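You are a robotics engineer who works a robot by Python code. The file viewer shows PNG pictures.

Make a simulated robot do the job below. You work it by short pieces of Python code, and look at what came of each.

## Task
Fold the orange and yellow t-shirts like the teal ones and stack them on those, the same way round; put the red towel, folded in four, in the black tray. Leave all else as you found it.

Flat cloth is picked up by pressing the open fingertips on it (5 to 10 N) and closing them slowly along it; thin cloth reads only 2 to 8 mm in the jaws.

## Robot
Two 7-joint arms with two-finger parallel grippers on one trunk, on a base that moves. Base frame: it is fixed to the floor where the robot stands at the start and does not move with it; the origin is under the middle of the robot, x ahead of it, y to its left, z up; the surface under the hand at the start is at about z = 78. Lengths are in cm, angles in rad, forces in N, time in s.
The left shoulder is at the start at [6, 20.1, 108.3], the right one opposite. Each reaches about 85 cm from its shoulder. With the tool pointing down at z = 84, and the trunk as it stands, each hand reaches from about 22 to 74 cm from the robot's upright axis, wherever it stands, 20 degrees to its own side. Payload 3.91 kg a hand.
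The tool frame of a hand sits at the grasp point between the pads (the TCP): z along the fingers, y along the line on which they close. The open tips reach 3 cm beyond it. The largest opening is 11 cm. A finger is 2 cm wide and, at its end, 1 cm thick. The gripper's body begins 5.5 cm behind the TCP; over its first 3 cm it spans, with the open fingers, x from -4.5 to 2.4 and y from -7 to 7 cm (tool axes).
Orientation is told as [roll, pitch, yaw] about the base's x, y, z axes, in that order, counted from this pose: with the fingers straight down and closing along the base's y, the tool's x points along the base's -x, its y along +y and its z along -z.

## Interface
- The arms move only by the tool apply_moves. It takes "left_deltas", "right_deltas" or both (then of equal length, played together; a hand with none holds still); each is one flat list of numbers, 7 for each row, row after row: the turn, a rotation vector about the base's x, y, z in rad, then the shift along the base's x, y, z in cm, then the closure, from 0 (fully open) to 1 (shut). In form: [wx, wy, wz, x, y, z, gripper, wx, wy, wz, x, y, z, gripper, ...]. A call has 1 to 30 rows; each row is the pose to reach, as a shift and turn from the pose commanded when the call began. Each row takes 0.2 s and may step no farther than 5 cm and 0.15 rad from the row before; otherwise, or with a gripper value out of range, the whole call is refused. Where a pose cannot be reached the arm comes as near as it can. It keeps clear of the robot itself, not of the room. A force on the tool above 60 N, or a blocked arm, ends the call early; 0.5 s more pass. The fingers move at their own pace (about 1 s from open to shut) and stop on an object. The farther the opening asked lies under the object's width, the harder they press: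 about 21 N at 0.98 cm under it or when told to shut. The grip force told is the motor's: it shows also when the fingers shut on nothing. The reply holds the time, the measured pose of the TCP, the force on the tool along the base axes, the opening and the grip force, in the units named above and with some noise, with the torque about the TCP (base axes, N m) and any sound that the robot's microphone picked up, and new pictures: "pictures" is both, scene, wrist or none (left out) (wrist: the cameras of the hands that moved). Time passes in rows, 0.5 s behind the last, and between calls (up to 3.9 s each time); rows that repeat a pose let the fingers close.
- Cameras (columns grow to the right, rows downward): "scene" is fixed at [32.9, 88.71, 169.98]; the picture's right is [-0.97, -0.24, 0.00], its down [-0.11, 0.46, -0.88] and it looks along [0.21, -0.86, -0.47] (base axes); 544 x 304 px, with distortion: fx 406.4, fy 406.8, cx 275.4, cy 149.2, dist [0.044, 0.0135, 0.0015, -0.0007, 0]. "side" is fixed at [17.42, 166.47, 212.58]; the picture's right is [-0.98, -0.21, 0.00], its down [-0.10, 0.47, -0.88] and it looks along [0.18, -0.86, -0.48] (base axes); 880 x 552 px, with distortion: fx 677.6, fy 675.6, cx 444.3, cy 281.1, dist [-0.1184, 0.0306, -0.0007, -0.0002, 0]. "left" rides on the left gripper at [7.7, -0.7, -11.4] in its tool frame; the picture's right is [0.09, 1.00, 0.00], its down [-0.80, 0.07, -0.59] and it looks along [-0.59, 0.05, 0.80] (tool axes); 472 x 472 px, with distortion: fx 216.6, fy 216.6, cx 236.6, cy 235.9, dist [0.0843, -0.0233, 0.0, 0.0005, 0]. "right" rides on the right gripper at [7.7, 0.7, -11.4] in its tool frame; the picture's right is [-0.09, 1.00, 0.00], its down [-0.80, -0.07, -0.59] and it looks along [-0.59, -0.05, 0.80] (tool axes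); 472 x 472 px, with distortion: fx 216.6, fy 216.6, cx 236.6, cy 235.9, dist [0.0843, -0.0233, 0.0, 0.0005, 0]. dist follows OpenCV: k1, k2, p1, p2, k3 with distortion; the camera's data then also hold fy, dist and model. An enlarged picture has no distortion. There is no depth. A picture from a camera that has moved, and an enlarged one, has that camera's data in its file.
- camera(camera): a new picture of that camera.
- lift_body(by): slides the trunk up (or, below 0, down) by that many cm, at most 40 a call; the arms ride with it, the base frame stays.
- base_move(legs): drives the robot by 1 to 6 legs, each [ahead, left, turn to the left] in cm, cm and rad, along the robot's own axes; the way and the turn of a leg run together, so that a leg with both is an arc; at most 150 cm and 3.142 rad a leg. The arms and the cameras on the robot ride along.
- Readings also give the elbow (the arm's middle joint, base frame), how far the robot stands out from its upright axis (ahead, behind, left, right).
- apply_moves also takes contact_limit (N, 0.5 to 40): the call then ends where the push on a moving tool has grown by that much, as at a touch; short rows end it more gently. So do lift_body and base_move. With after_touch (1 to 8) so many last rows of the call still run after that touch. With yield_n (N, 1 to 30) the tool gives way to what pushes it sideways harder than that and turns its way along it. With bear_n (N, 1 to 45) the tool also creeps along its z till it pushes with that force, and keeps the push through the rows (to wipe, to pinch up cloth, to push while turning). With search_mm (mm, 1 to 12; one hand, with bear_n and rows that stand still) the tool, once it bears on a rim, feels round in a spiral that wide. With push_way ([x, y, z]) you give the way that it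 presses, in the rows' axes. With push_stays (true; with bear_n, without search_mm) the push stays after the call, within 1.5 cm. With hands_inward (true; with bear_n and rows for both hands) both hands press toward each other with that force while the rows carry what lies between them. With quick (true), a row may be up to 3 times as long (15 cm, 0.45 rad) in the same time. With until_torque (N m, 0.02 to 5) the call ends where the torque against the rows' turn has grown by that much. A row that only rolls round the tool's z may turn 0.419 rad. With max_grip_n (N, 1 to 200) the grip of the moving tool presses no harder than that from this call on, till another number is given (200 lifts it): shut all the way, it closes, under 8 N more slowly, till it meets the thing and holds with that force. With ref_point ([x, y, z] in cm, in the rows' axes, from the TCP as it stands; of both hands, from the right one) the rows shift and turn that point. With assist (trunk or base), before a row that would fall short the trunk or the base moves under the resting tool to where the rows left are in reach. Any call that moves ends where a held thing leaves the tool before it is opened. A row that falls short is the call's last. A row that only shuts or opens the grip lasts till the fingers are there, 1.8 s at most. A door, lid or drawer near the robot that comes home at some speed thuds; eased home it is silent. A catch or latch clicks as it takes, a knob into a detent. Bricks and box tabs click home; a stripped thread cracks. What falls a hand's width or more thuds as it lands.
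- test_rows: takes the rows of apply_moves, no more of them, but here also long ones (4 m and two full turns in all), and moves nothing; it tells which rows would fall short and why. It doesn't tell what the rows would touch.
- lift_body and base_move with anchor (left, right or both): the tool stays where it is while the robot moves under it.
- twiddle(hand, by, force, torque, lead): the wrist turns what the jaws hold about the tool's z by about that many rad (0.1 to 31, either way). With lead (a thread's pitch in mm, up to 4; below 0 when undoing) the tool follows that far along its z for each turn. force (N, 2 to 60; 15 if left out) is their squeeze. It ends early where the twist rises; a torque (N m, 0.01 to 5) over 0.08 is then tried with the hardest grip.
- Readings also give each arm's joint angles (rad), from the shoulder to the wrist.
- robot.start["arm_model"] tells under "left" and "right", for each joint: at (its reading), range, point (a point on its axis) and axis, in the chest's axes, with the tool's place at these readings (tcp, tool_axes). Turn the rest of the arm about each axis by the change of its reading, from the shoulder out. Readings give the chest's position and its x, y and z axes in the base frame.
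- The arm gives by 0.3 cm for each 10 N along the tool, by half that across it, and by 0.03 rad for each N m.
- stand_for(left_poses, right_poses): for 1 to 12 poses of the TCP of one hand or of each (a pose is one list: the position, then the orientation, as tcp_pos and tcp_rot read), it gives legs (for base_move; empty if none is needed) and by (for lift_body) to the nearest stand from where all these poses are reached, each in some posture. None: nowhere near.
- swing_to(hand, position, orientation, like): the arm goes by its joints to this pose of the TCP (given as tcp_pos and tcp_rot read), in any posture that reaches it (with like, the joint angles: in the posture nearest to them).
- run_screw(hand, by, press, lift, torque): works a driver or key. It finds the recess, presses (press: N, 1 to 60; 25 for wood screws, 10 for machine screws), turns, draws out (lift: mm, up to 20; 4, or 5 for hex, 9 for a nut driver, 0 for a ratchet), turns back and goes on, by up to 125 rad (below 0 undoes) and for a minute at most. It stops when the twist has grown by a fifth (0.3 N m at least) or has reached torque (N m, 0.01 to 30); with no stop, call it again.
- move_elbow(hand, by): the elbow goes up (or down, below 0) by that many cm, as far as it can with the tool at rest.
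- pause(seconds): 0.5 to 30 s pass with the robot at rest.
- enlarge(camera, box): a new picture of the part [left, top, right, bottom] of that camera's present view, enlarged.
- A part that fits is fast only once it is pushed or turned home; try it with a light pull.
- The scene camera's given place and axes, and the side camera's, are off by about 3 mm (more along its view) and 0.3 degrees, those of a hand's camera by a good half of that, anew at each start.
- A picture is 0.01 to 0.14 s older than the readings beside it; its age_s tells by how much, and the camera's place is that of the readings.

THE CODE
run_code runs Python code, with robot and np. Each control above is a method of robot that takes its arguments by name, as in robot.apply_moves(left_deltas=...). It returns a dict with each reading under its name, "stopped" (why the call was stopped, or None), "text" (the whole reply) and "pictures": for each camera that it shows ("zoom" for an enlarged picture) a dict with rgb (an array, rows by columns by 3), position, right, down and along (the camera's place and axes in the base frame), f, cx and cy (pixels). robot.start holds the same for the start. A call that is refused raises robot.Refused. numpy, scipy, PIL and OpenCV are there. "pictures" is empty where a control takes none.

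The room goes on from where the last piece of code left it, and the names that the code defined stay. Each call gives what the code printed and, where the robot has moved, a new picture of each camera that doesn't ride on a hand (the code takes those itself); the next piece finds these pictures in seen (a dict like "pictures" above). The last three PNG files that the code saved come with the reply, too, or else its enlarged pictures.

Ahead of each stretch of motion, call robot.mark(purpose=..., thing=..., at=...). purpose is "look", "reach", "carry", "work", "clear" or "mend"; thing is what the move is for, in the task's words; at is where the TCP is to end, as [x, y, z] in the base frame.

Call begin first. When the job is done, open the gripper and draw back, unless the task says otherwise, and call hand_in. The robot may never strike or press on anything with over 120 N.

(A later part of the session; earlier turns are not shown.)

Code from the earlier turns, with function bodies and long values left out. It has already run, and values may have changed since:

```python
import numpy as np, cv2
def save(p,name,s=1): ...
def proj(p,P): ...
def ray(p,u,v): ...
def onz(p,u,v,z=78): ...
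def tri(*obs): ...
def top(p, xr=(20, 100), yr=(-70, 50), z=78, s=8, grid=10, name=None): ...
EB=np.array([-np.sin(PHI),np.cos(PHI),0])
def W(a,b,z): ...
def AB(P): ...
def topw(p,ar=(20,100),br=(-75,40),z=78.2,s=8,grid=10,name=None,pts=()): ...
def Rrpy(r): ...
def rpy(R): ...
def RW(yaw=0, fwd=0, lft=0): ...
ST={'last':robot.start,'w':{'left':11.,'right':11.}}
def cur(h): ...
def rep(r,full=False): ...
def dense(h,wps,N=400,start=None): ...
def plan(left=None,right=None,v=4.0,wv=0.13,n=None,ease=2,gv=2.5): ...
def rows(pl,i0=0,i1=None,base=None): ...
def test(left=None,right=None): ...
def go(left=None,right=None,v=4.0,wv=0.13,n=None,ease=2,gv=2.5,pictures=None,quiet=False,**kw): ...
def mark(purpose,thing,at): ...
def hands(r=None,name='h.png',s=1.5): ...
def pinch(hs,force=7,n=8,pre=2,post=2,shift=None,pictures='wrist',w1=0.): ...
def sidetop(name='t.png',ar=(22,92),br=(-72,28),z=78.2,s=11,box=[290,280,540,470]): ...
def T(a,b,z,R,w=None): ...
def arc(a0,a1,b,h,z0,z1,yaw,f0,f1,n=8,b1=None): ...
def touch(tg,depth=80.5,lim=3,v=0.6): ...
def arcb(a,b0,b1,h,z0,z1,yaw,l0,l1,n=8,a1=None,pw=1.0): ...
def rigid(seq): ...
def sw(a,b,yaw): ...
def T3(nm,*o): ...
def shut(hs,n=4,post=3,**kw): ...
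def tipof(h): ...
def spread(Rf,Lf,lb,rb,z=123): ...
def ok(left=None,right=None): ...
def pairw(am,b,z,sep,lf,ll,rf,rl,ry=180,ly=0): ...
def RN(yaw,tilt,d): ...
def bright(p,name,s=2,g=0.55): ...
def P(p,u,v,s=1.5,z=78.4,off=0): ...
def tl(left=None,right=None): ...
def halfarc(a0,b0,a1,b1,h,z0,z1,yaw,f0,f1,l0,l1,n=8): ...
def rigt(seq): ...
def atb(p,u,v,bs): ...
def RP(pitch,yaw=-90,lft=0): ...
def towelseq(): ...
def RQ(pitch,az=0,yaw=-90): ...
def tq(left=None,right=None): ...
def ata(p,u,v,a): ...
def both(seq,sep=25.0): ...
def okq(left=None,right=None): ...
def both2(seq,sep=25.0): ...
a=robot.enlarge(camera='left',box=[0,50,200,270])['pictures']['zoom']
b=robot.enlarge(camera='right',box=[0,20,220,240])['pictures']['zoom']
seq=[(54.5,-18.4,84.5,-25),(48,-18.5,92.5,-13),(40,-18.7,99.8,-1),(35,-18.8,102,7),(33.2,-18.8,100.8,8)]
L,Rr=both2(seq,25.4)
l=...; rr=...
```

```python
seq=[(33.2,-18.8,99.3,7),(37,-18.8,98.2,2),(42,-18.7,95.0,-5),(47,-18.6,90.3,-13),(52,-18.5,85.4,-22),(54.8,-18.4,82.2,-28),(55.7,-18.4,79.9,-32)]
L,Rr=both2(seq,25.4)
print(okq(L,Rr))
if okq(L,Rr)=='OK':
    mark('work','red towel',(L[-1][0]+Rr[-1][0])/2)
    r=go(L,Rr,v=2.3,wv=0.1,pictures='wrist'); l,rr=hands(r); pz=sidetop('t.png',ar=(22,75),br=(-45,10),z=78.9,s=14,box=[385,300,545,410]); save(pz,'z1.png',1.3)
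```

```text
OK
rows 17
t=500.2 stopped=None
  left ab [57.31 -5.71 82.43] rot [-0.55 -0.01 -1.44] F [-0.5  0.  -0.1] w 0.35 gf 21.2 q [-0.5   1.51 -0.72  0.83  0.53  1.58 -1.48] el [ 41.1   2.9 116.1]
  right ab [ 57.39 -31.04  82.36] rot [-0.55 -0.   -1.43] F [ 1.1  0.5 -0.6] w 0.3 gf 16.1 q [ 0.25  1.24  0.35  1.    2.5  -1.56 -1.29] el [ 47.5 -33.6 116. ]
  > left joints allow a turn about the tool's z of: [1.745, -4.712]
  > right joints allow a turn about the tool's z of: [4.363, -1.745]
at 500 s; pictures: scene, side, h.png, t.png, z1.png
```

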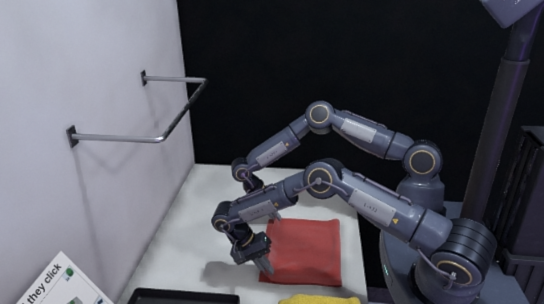

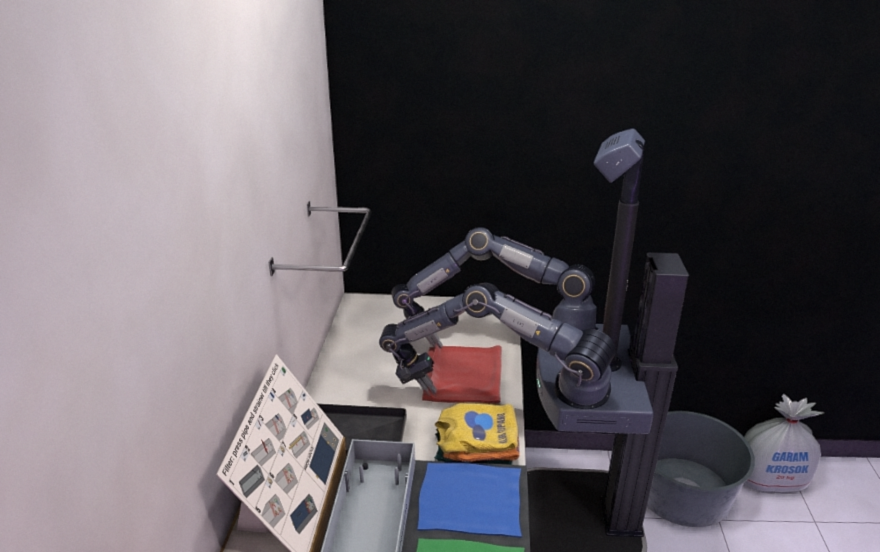

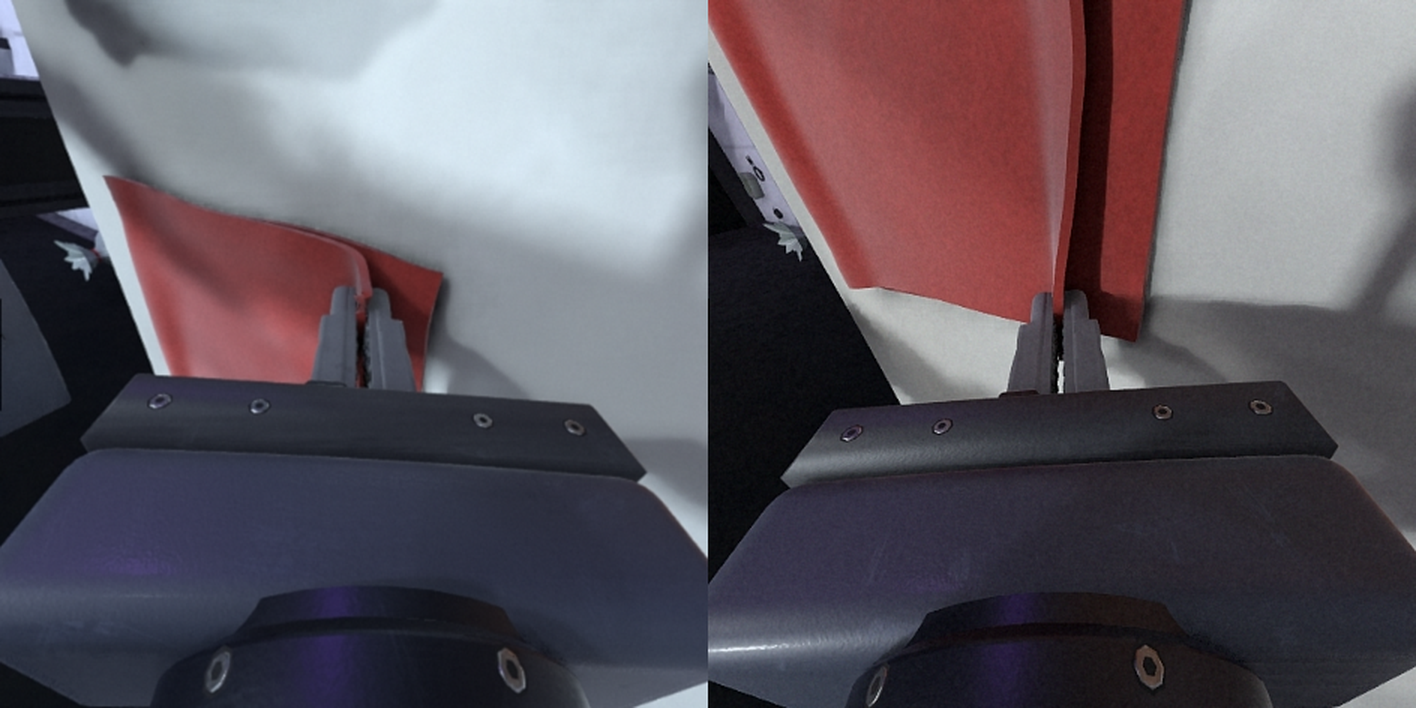

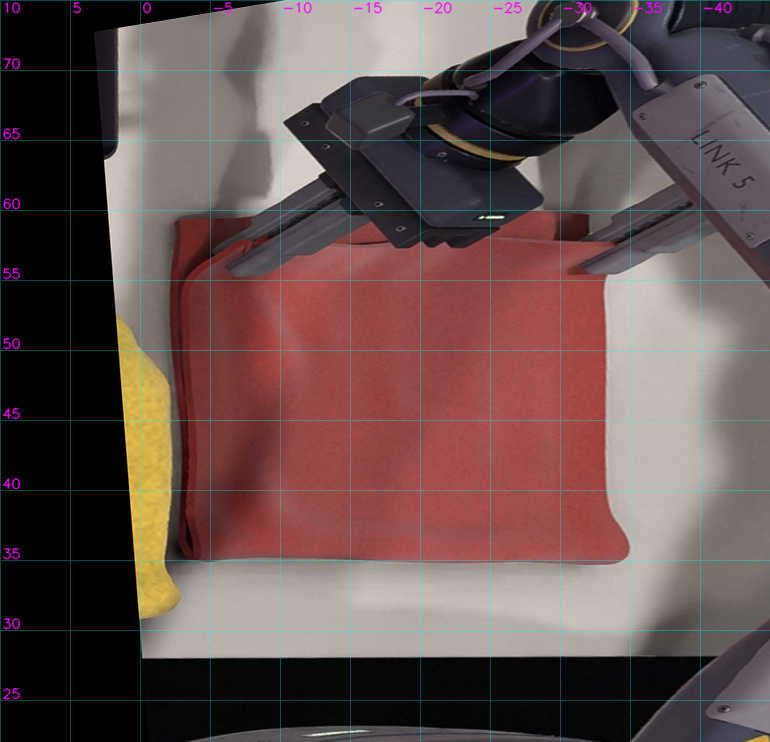

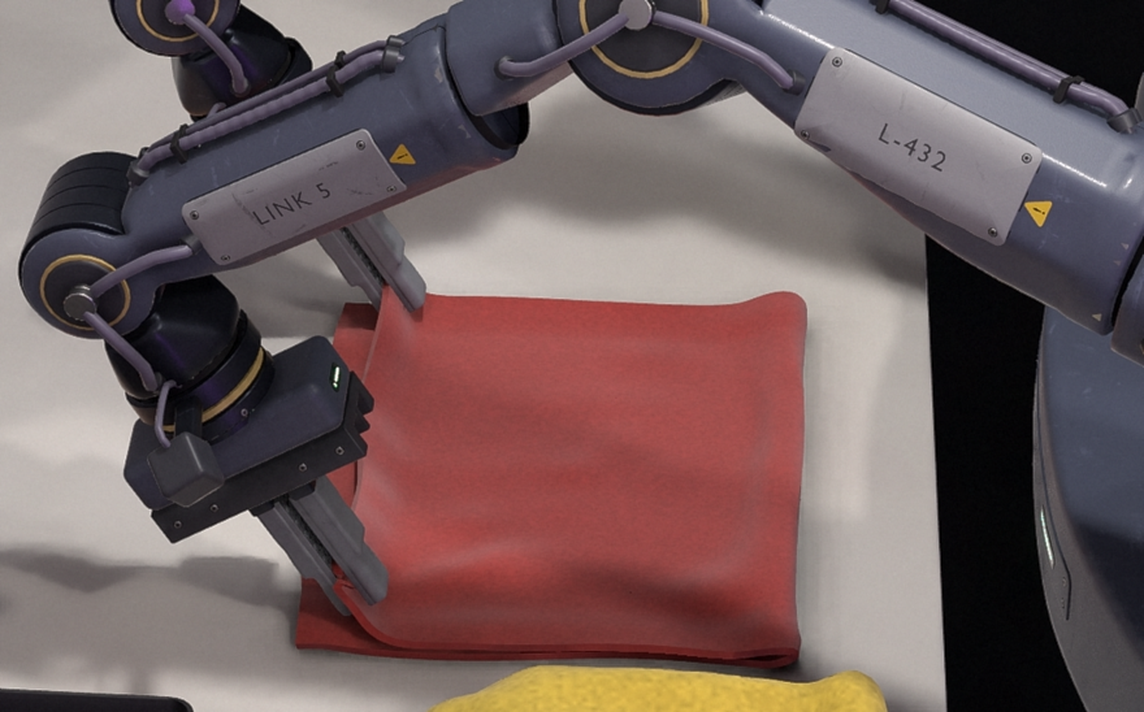

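```python
def relA(b): return [T(56.0,b,80.4,RQ(-32),2.2),T(58.3,b,80.5,RQ(-28),2.4),T(60.6,b,81.2,RQ(-20),2.6)]
Lw=relA(-5.7)+[T(60.5,-7,85,RW(-80,-10),3.2),T(52,-13,88,RW(-55,0),4),T(42,-23,87,RW(-20,0,3),4.4),T(38,-31,82.5,RW(0,0,7),4.4)]
Rw=relA(-31.1)+[T(61.5,-31.1,84,RW(-80,-10),3.2),T(61,-31.2,85.5,RW(-55,0),4),T(59,-31.2,85,RW(-20,0,3),4.4),T(57.3,-31,82.5,RW(0,0,7),4.4)]
print(okq(Lw,Rw))
def fold2(a): return [T(a,-31,78.5,RW(0,0,7)),T(a,-29.4,78.5,RW(0,0,7)),T(a,-26,84.5,RW(0,0,12)),T(a,-18,90.3,RW(0,0,0)),T(a,-13,87,RW(0,0,-12)),T(a,-7,80.8,RW(0,0,-25)),T(a,-2.5,82,RW(0,0,-5))]
print(tq(Lw+fold2(38),Rw+fold2(57.3)))
```

```text
OK
every row is in reach
at 500 s; pictures: scene, side
```

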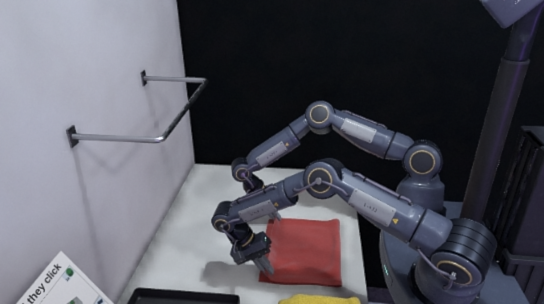

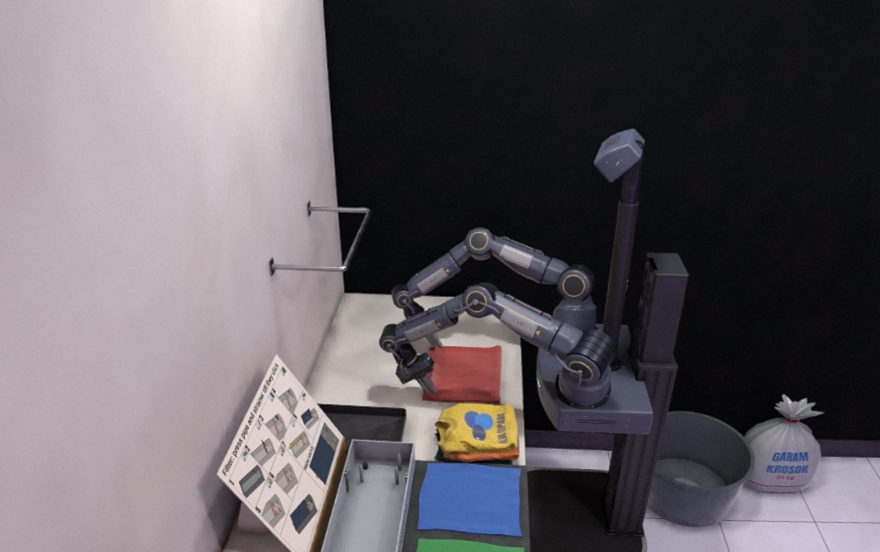

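```python
def opn(hs,w,dz=0):
    k={h+'_deltas':[0,0,0,0,0,0,1-w/11] for h in hs}
    r=robot.apply_moves(**k); ST['last']=r
    for h in hs: ST['w'][h]=w
    return r
mark('clear','red towel',W(61,-18.4,85))
opn(['left','right'],1.5)
r=go(Lw[:4],Rw[:4],v=2.0,wv=0.12,ease=1,quiet=True)
mark('reach','red towel',(Lw[-1][0]+Rw[-1][0])/2)
r=go(Lw[4:],Rw[4:],v=4,wv=0.14,ease=1,pictures='wrist'); l,rr=hands(r); pz=sidetop('t.png',ar=(22,75),br=(-45,10),z=79.0,s=14,box=[385,300,545,410]); save(pz,'z1.png',1.3)
```

```text
rows 12
t=506.6 stopped=None
  left ab [ 37.93 -31.3   85.45] rot [0.13 0.   0.14] F [-0.2  0.3 -0.1] w 4.32 gf 0.0 q [-1.51  1.57 -0.93  1.26  0.86  1.17  0.56] el [ 16.1 -18.  120. ]
  right ab [ 57.29 -31.36  85.47] rot [ 0.13 -0.01  0.14] F [ 0.9  0.1 -0.5] w 4.4 gf 0.0 q [ 0.56  0.95  0.66  1.58  2.17 -0.96 -2.61] el [ 41.2 -43.8 121.9]
  > left joints allow a turn about the tool's z of: [4.538, 0.0]
  > right joints allow a turn about the tool's z of: [1.396, -0.349]
at 507 s; pictures: scene, side, h.png, t.png, z1.png
```

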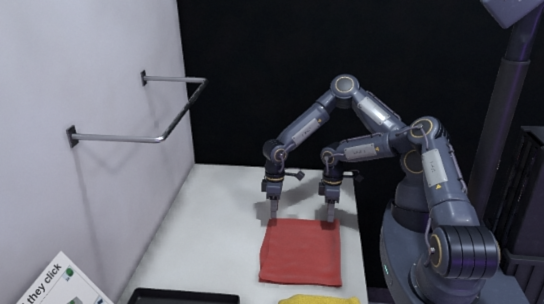

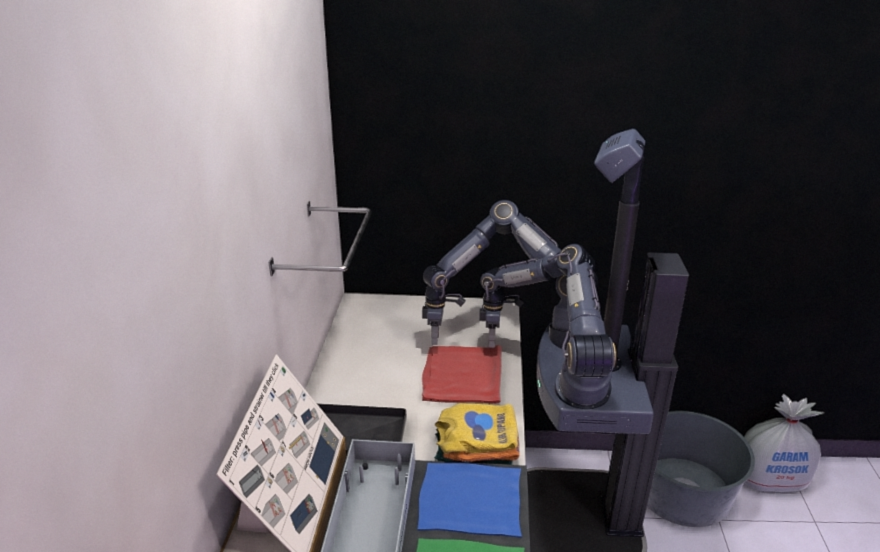

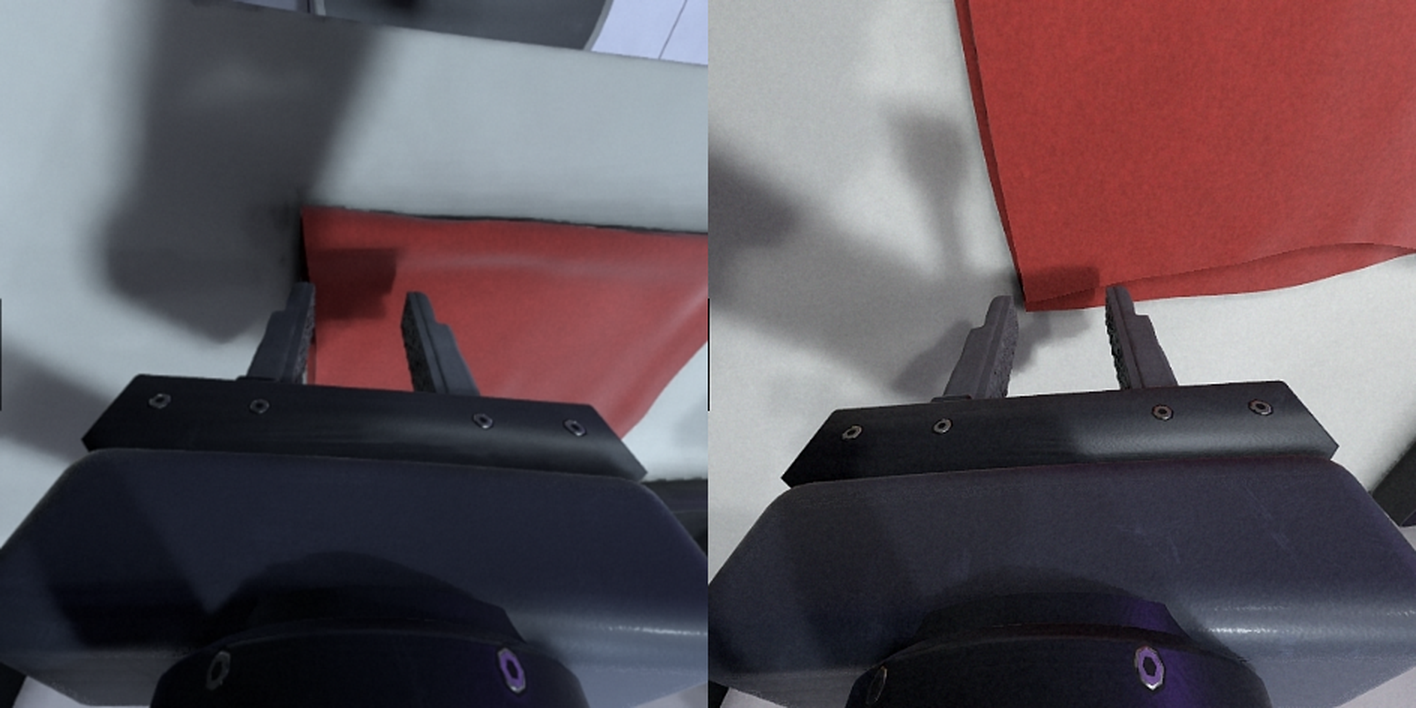

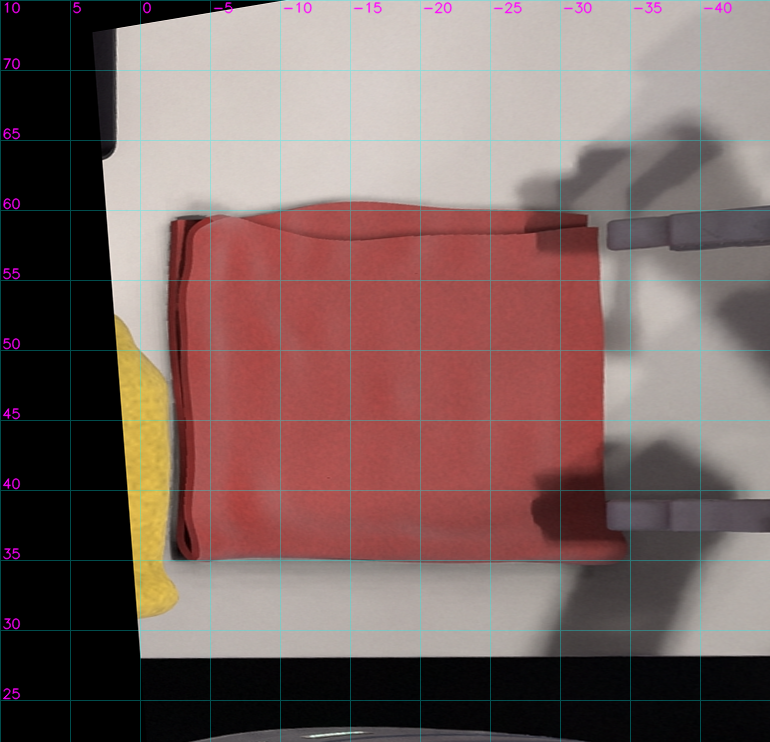

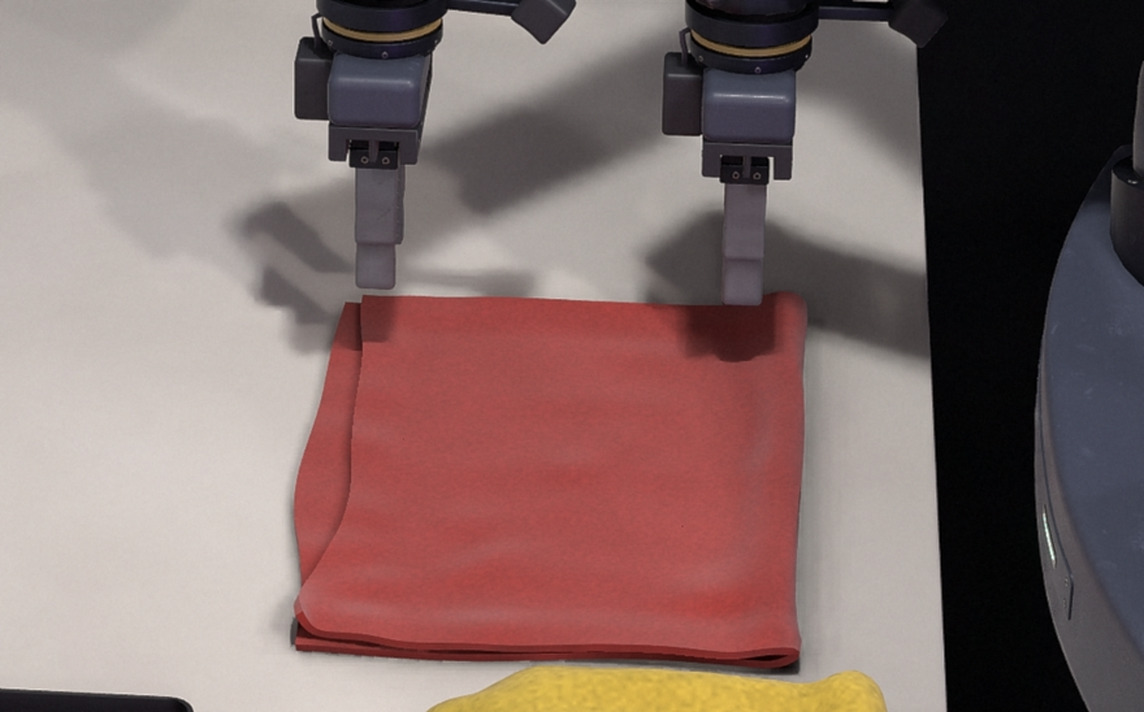

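```python
print('near',[P(l,u,v,z=z).tolist() for u,v,z in [(303,210,79.5),(305,245,80),(310,285,79.3),(312,370,79)]])
print('near low',[P(l,u,v,z=z).tolist() for u,v,z in [(296,250,78.1),(297,280,78.1)]])
print('far upper',[P(rr,u,v,z=79.1,off=708).tolist() for u,v in [(1026,303),(1012,250),(995,165),(975,50)]])
print('far lower',[P(rr,u,v,z=78.6,off=708).tolist() for u,v in [(1027,311),(995,190),(975,110),(957,0)]])
a=robot.enlarge(camera='left',box=[150,110,310,270])['pictures']['zoom']; b=robot.enlarge(camera='right',box=[150,90,310,250])['pictures']['zoom']
save(np.hstack([a['rgb'],b['rgb']]),'h.png',1.5)
```

```text
near [[34.3, -33.4, 79.5], [35.7, -33.3, 80.0], [38.2, -33.1, 79.3], [44.7, -32.9, 79.0]]
near low [[36.7, -33.8, 78.1], [38.5, -33.8, 78.1]]
far upper [[58.6, -32.8, 79.1], [55.4, -33.1, 79.1], [51.5, -33.2, 79.1], [47.9, -33.1, 79.1]]
far lower [[59.4, -32.9, 78.6], [52.6, -33.4, 78.6], [49.6, -33.6, 78.6], [46.5, -33.4, 78.6]]
at 507 s; pictures: h.png
```

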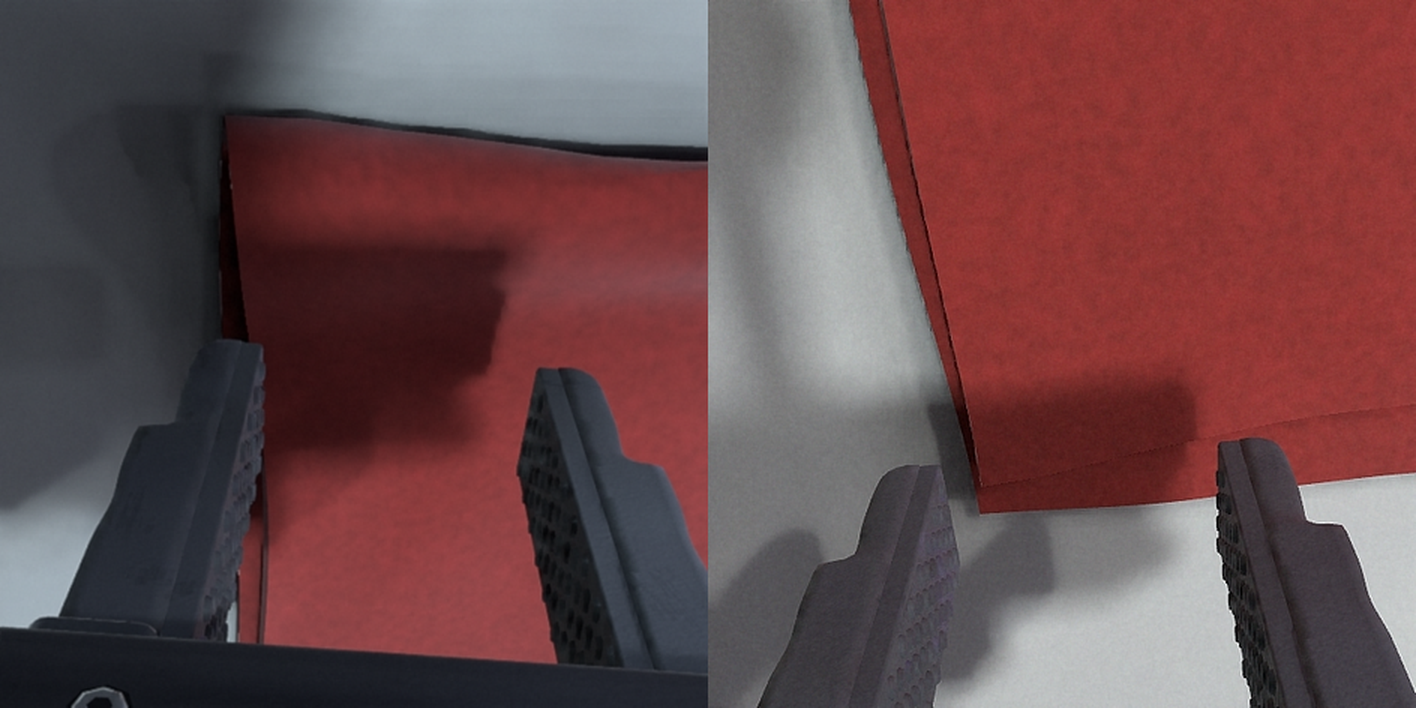

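```python
Rg=RW(0,0,7)
Lw=[T(38,-31.85,79.9,Rg)]; Rw=[T(56.5,-31.45,79.9,Rg)]
print(okq(Lw,Rw))
mark('reach','red towel',(T(38,-31.85,78.45,Rg)[0]+T(56.5,-31.45,78.45,Rg)[0])/2)
go(Lw,Rw,v=1.2,ease=0,quiet=True)
r=touch(dict(left=(38,-32.22,81.2),right=(56.5,-31.82,81.2)),lim=3,v=0.5); rep(r)
print(tipof('left'),tipof('right')); l,rr=hands()
```

```text
OK
rows 4
t=509.4 stopped=stopped in row 4 (left hand): the force on the tool changed by as much as was asked; the commanded pose now lies on the row's line, as far along as the tool got
  left ab [ 38.02 -32.24  81.42] rot [ 0.12 -0.01  0.13] F [-0.1  0.4  1.6] w 4.32 gf 0.3 q [-1.43  1.59 -0.76  1.2   0.72  1.04  0.66] el [ 18.9 -17.5 119.3]
  right ab [ 56.52 -31.83  81.41] rot [0.12 0.   0.13] F [1.  0.3 1.3] w 4.42 gf 0.2 q [ 0.57  1.02  0.61  1.58  2.11 -0.89 -2.58] el [ 42.  -43.9 119.8]
  > left joints allow a turn about the tool's z of: [4.538, -0.175]
  > right joints allow a turn about the tool's z of: [1.745, -0.524]
  > stopped in row 4 (left hand): the force on the tool changed by as much as was asked; the commanded pose now lies on the row's line, as far along as the tool got
t=509.4 stopped=stopped in row 4 (left hand): the force on the tool changed by as much as was asked; the commanded pose now lies on the row's line, as far along as the tool got
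  left ab [ 38.02 -32.24  81.42] rot [ 0.12 -0.01  0.13] F [-0.1  0.4  1.6] w 4.32 gf 0.3 q [-1.43  1.59 -0.76  1.2   0.72  1.04  0.66] el [ 18.9 -17.5 119.3]
  right ab [ 56.52 -31.83  81.41] rot [0.12 0.   0.13] F [1.  0.3 1.3] w 4.42 gf 0.2 q [ 0.57  1.02  0.61  1.58  2.11 -0.89 -2.58] el [ 42.  -43.9 119.8]
  > left joints allow a turn about the tool's z of: [4.538, -0.175]
  > right joints allow a turn about the tool's z of: [1.745, -0.524]
  > stopped in row 4 (left hand): the force on the tool changed by as much as was asked; the commanded pose now lies on the row's line, as far along as the tool got
[ 38.03 -31.88  78.44] [ 56.51 -31.46  78.43]
at 509 s; pictures: scene, side, h.png
```

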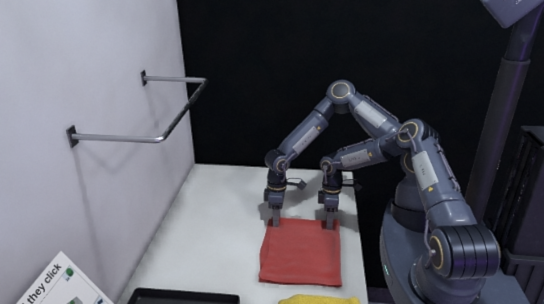

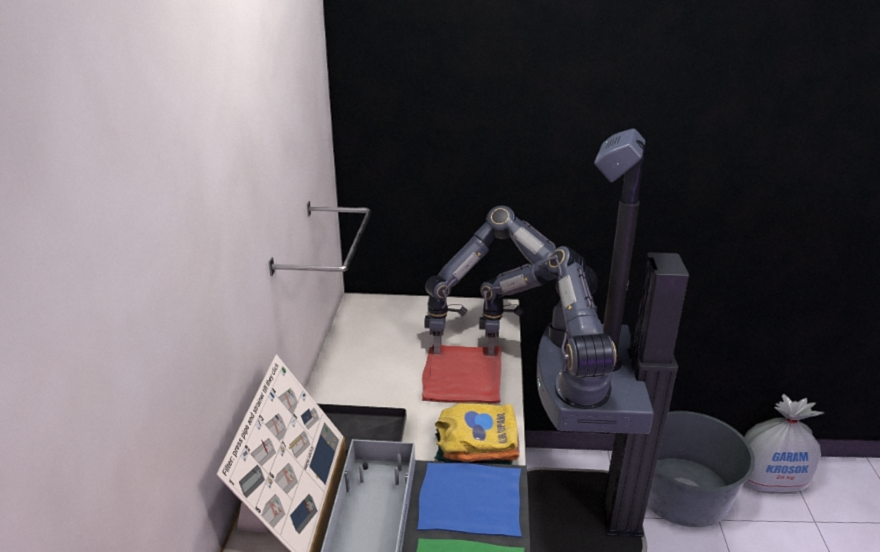

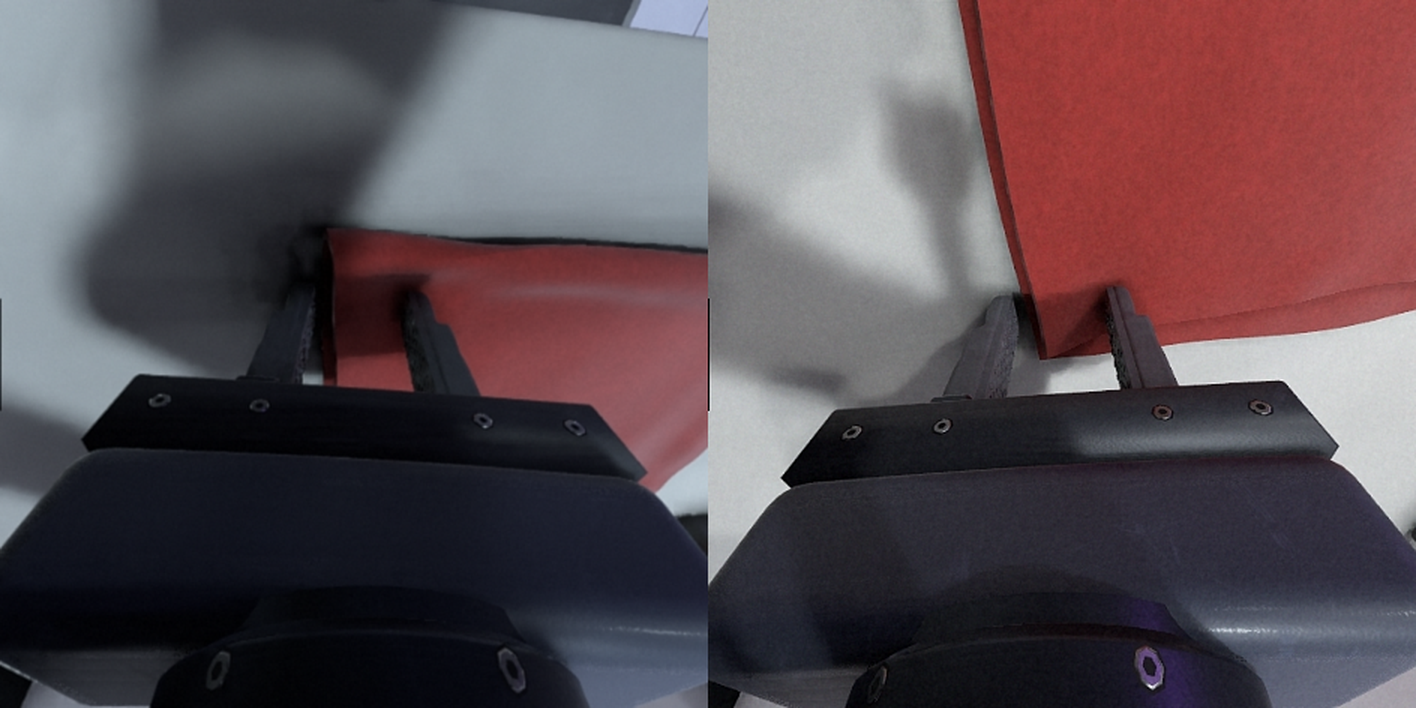

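```python
mark('work','red towel',(cur('left')[0]+cur('right')[0])/2+EB*1.8)
r=pinch(['left','right'],force=6,n=8,pre=2,post=2,shift={'left':EB*1.8,'right':EB*1.8})
print(tipof('left'),tipof('right'))
a=robot.enlarge(camera='left',box=[150,110,310,270])['pictures']['zoom']; b=robot.enlarge(camera='right',box=[150,110,310,270])['pictures']['zoom']
save(np.hstack([a['rgb'],b['rgb']]),'h.png',1.5)
pz=sidetop('t.png',ar=(22,75),br=(-45,10),z=79.0,s=14,box=[385,300,545,410]); save(pz,'z1.png',1.3)
```

```text
t=512.1 stopped=None
  left ab [ 37.99 -30.49  81.45] rot [ 0.12 -0.01  0.13] F [ 0.8 -1.3  6. ] w 0.82 gf 15.4 q [-1.43  1.56 -0.75  1.29  0.72  0.99  0.62] el [ 18.7 -17.2 120.4]
  right ab [ 56.52 -30.02  81.48] rot [0.12 0.   0.13] F [ 0.6 -1.2  4.8] w 0.85 gf 17.7 q [ 0.53  1.03  0.6   1.59  2.1  -0.89 -2.53] el [ 42.7 -42.9 119.9]
  > left joints allow a turn about the tool's z of: [4.538, -0.349]
  > right joints allow a turn about the tool's z of: [2.269, -0.524]
[ 38.01 -30.15  78.47] [ 56.52 -29.67  78.5 ]
at 512 s; pictures: scene, side, h.png, t.png, z1.png
```

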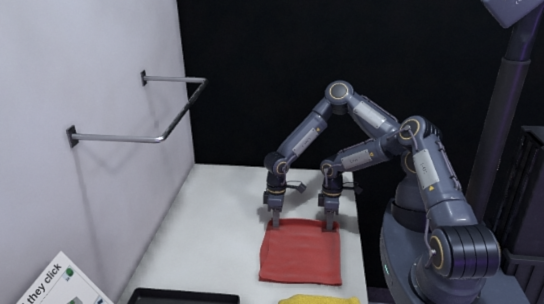

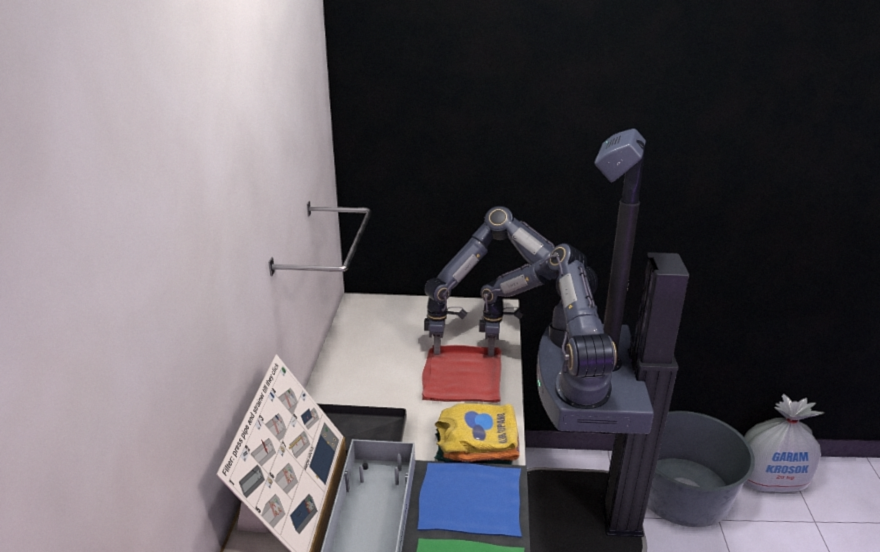

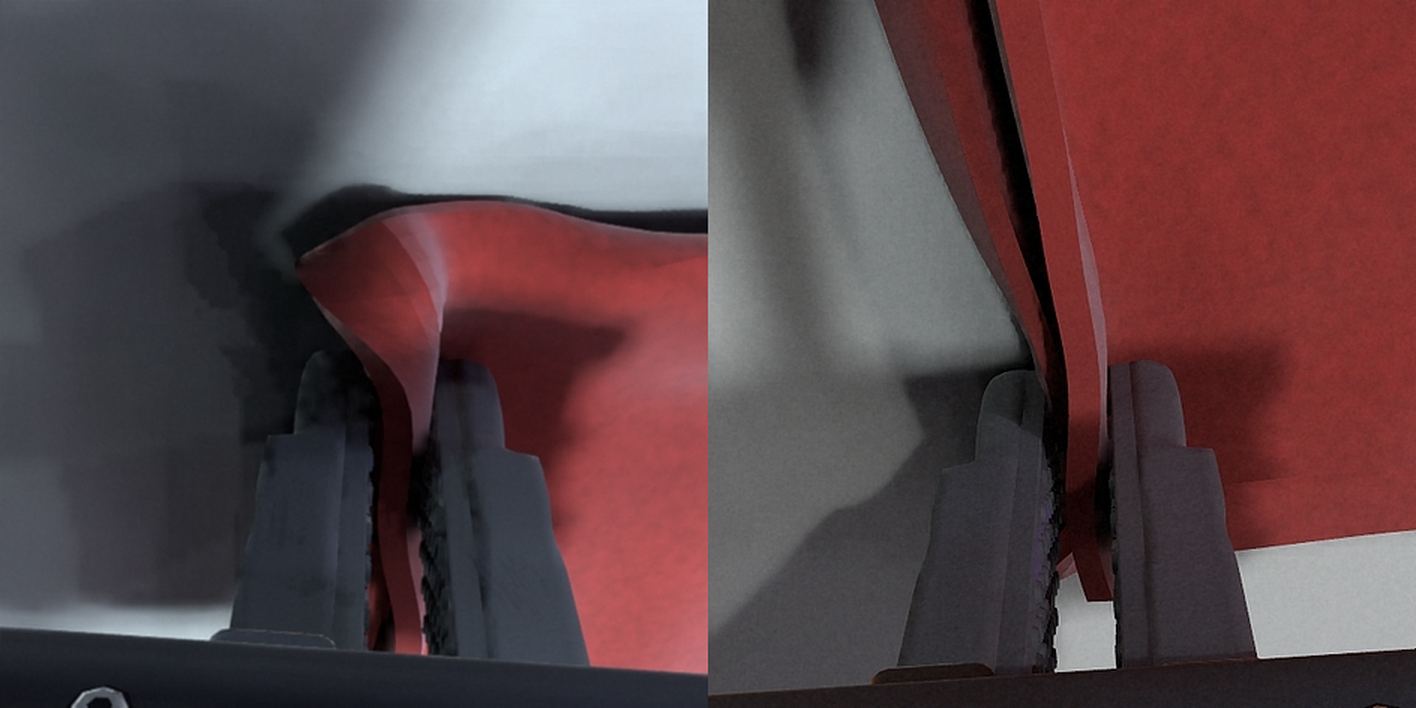

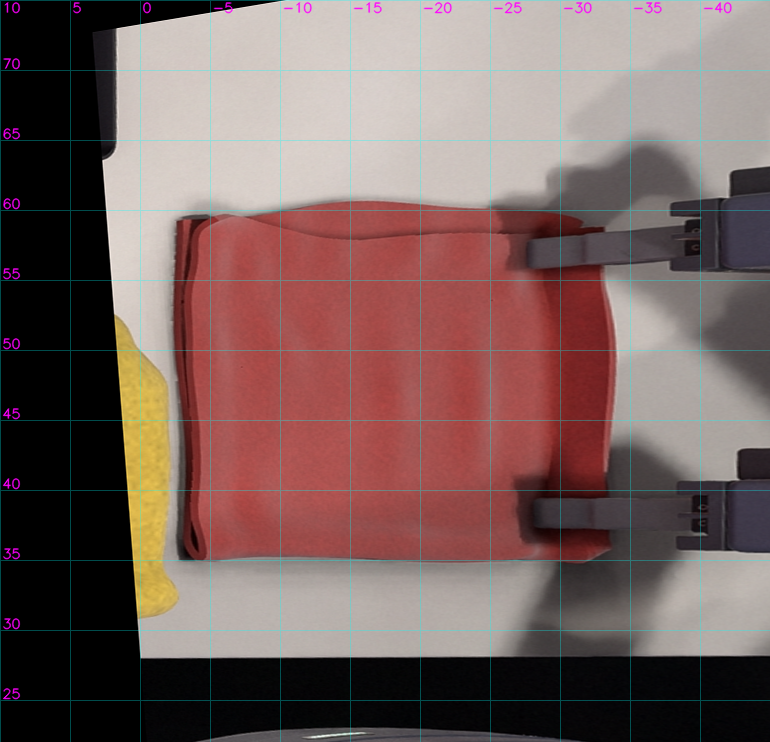

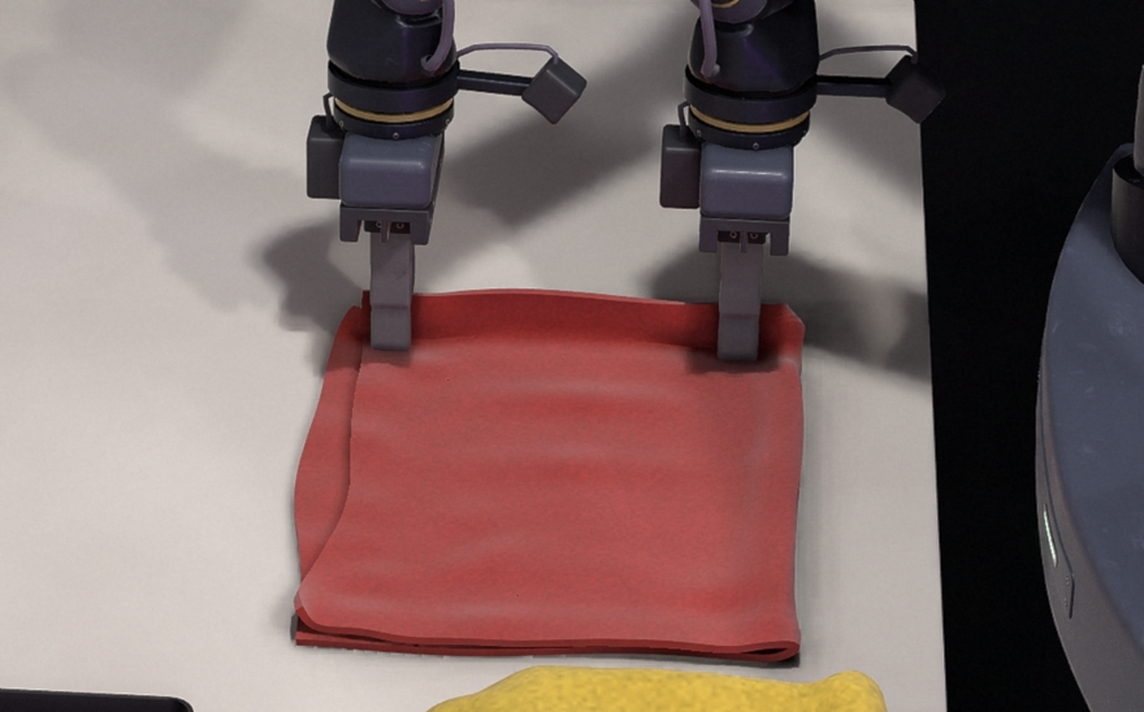

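```python
path=[(-28.6,81.6,8),(-25,85.3,8),(-21,89,4),(-18,90.3,-2),(-14.5,88.1,-10),(-11,84.7,-18),(-8.4,82,-23),(-7.2,80.5,-26)]
Lw=[T(38,b-0.25,z,RW(0,0,lf)) for b,z,lf in path]; Rw=[T(56.5,b+0.25,z,RW(0,0,lf)) for b,z,lf in path]
s=okq(Lw,Rw); print(s)
if s=='OK':
    mark('work','red towel',(Lw[-1][0]+Rw[-1][0])/2)
    r=go(Lw,Rw,v=2.2,wv=0.1,pictures='wrist'); l,rr=hands(r); pz=sidetop('t.png',ar=(22,75),br=(-45,10),z=79.5,s=14,box=[385,300,545,410]); save(pz,'z1.png',1.3)
```

```text
OK
rows 18
t=517.5 stopped=None
  left ab [38.01 -5.91 83.02] rot [-0.45  0.    0.14] F [ 0.1 -0.3  0.2] w 0.7 gf 13.6 q [-0.24  0.88 -0.02  2.23  1.54  0.12 -1.31] el [ 34.6  18.2 131. ]
  right ab [56.56 -5.59 83.01] rot [-0.45 -0.    0.13] F [ 1.   0.4 -0.4] w 0.7 gf 13.5 q [-0.32  1.42  0.45  1.1   2.01 -1.46 -2.  ] el [ 45.6 -14.5 117. ]
  > left joints allow a turn about the tool's z of: [4.538, -4.189]
  > right joints allow a turn about the tool's z of: [5.236, -1.047]
at 518 s; pictures: scene, side, h.png, t.png, z1.png
```

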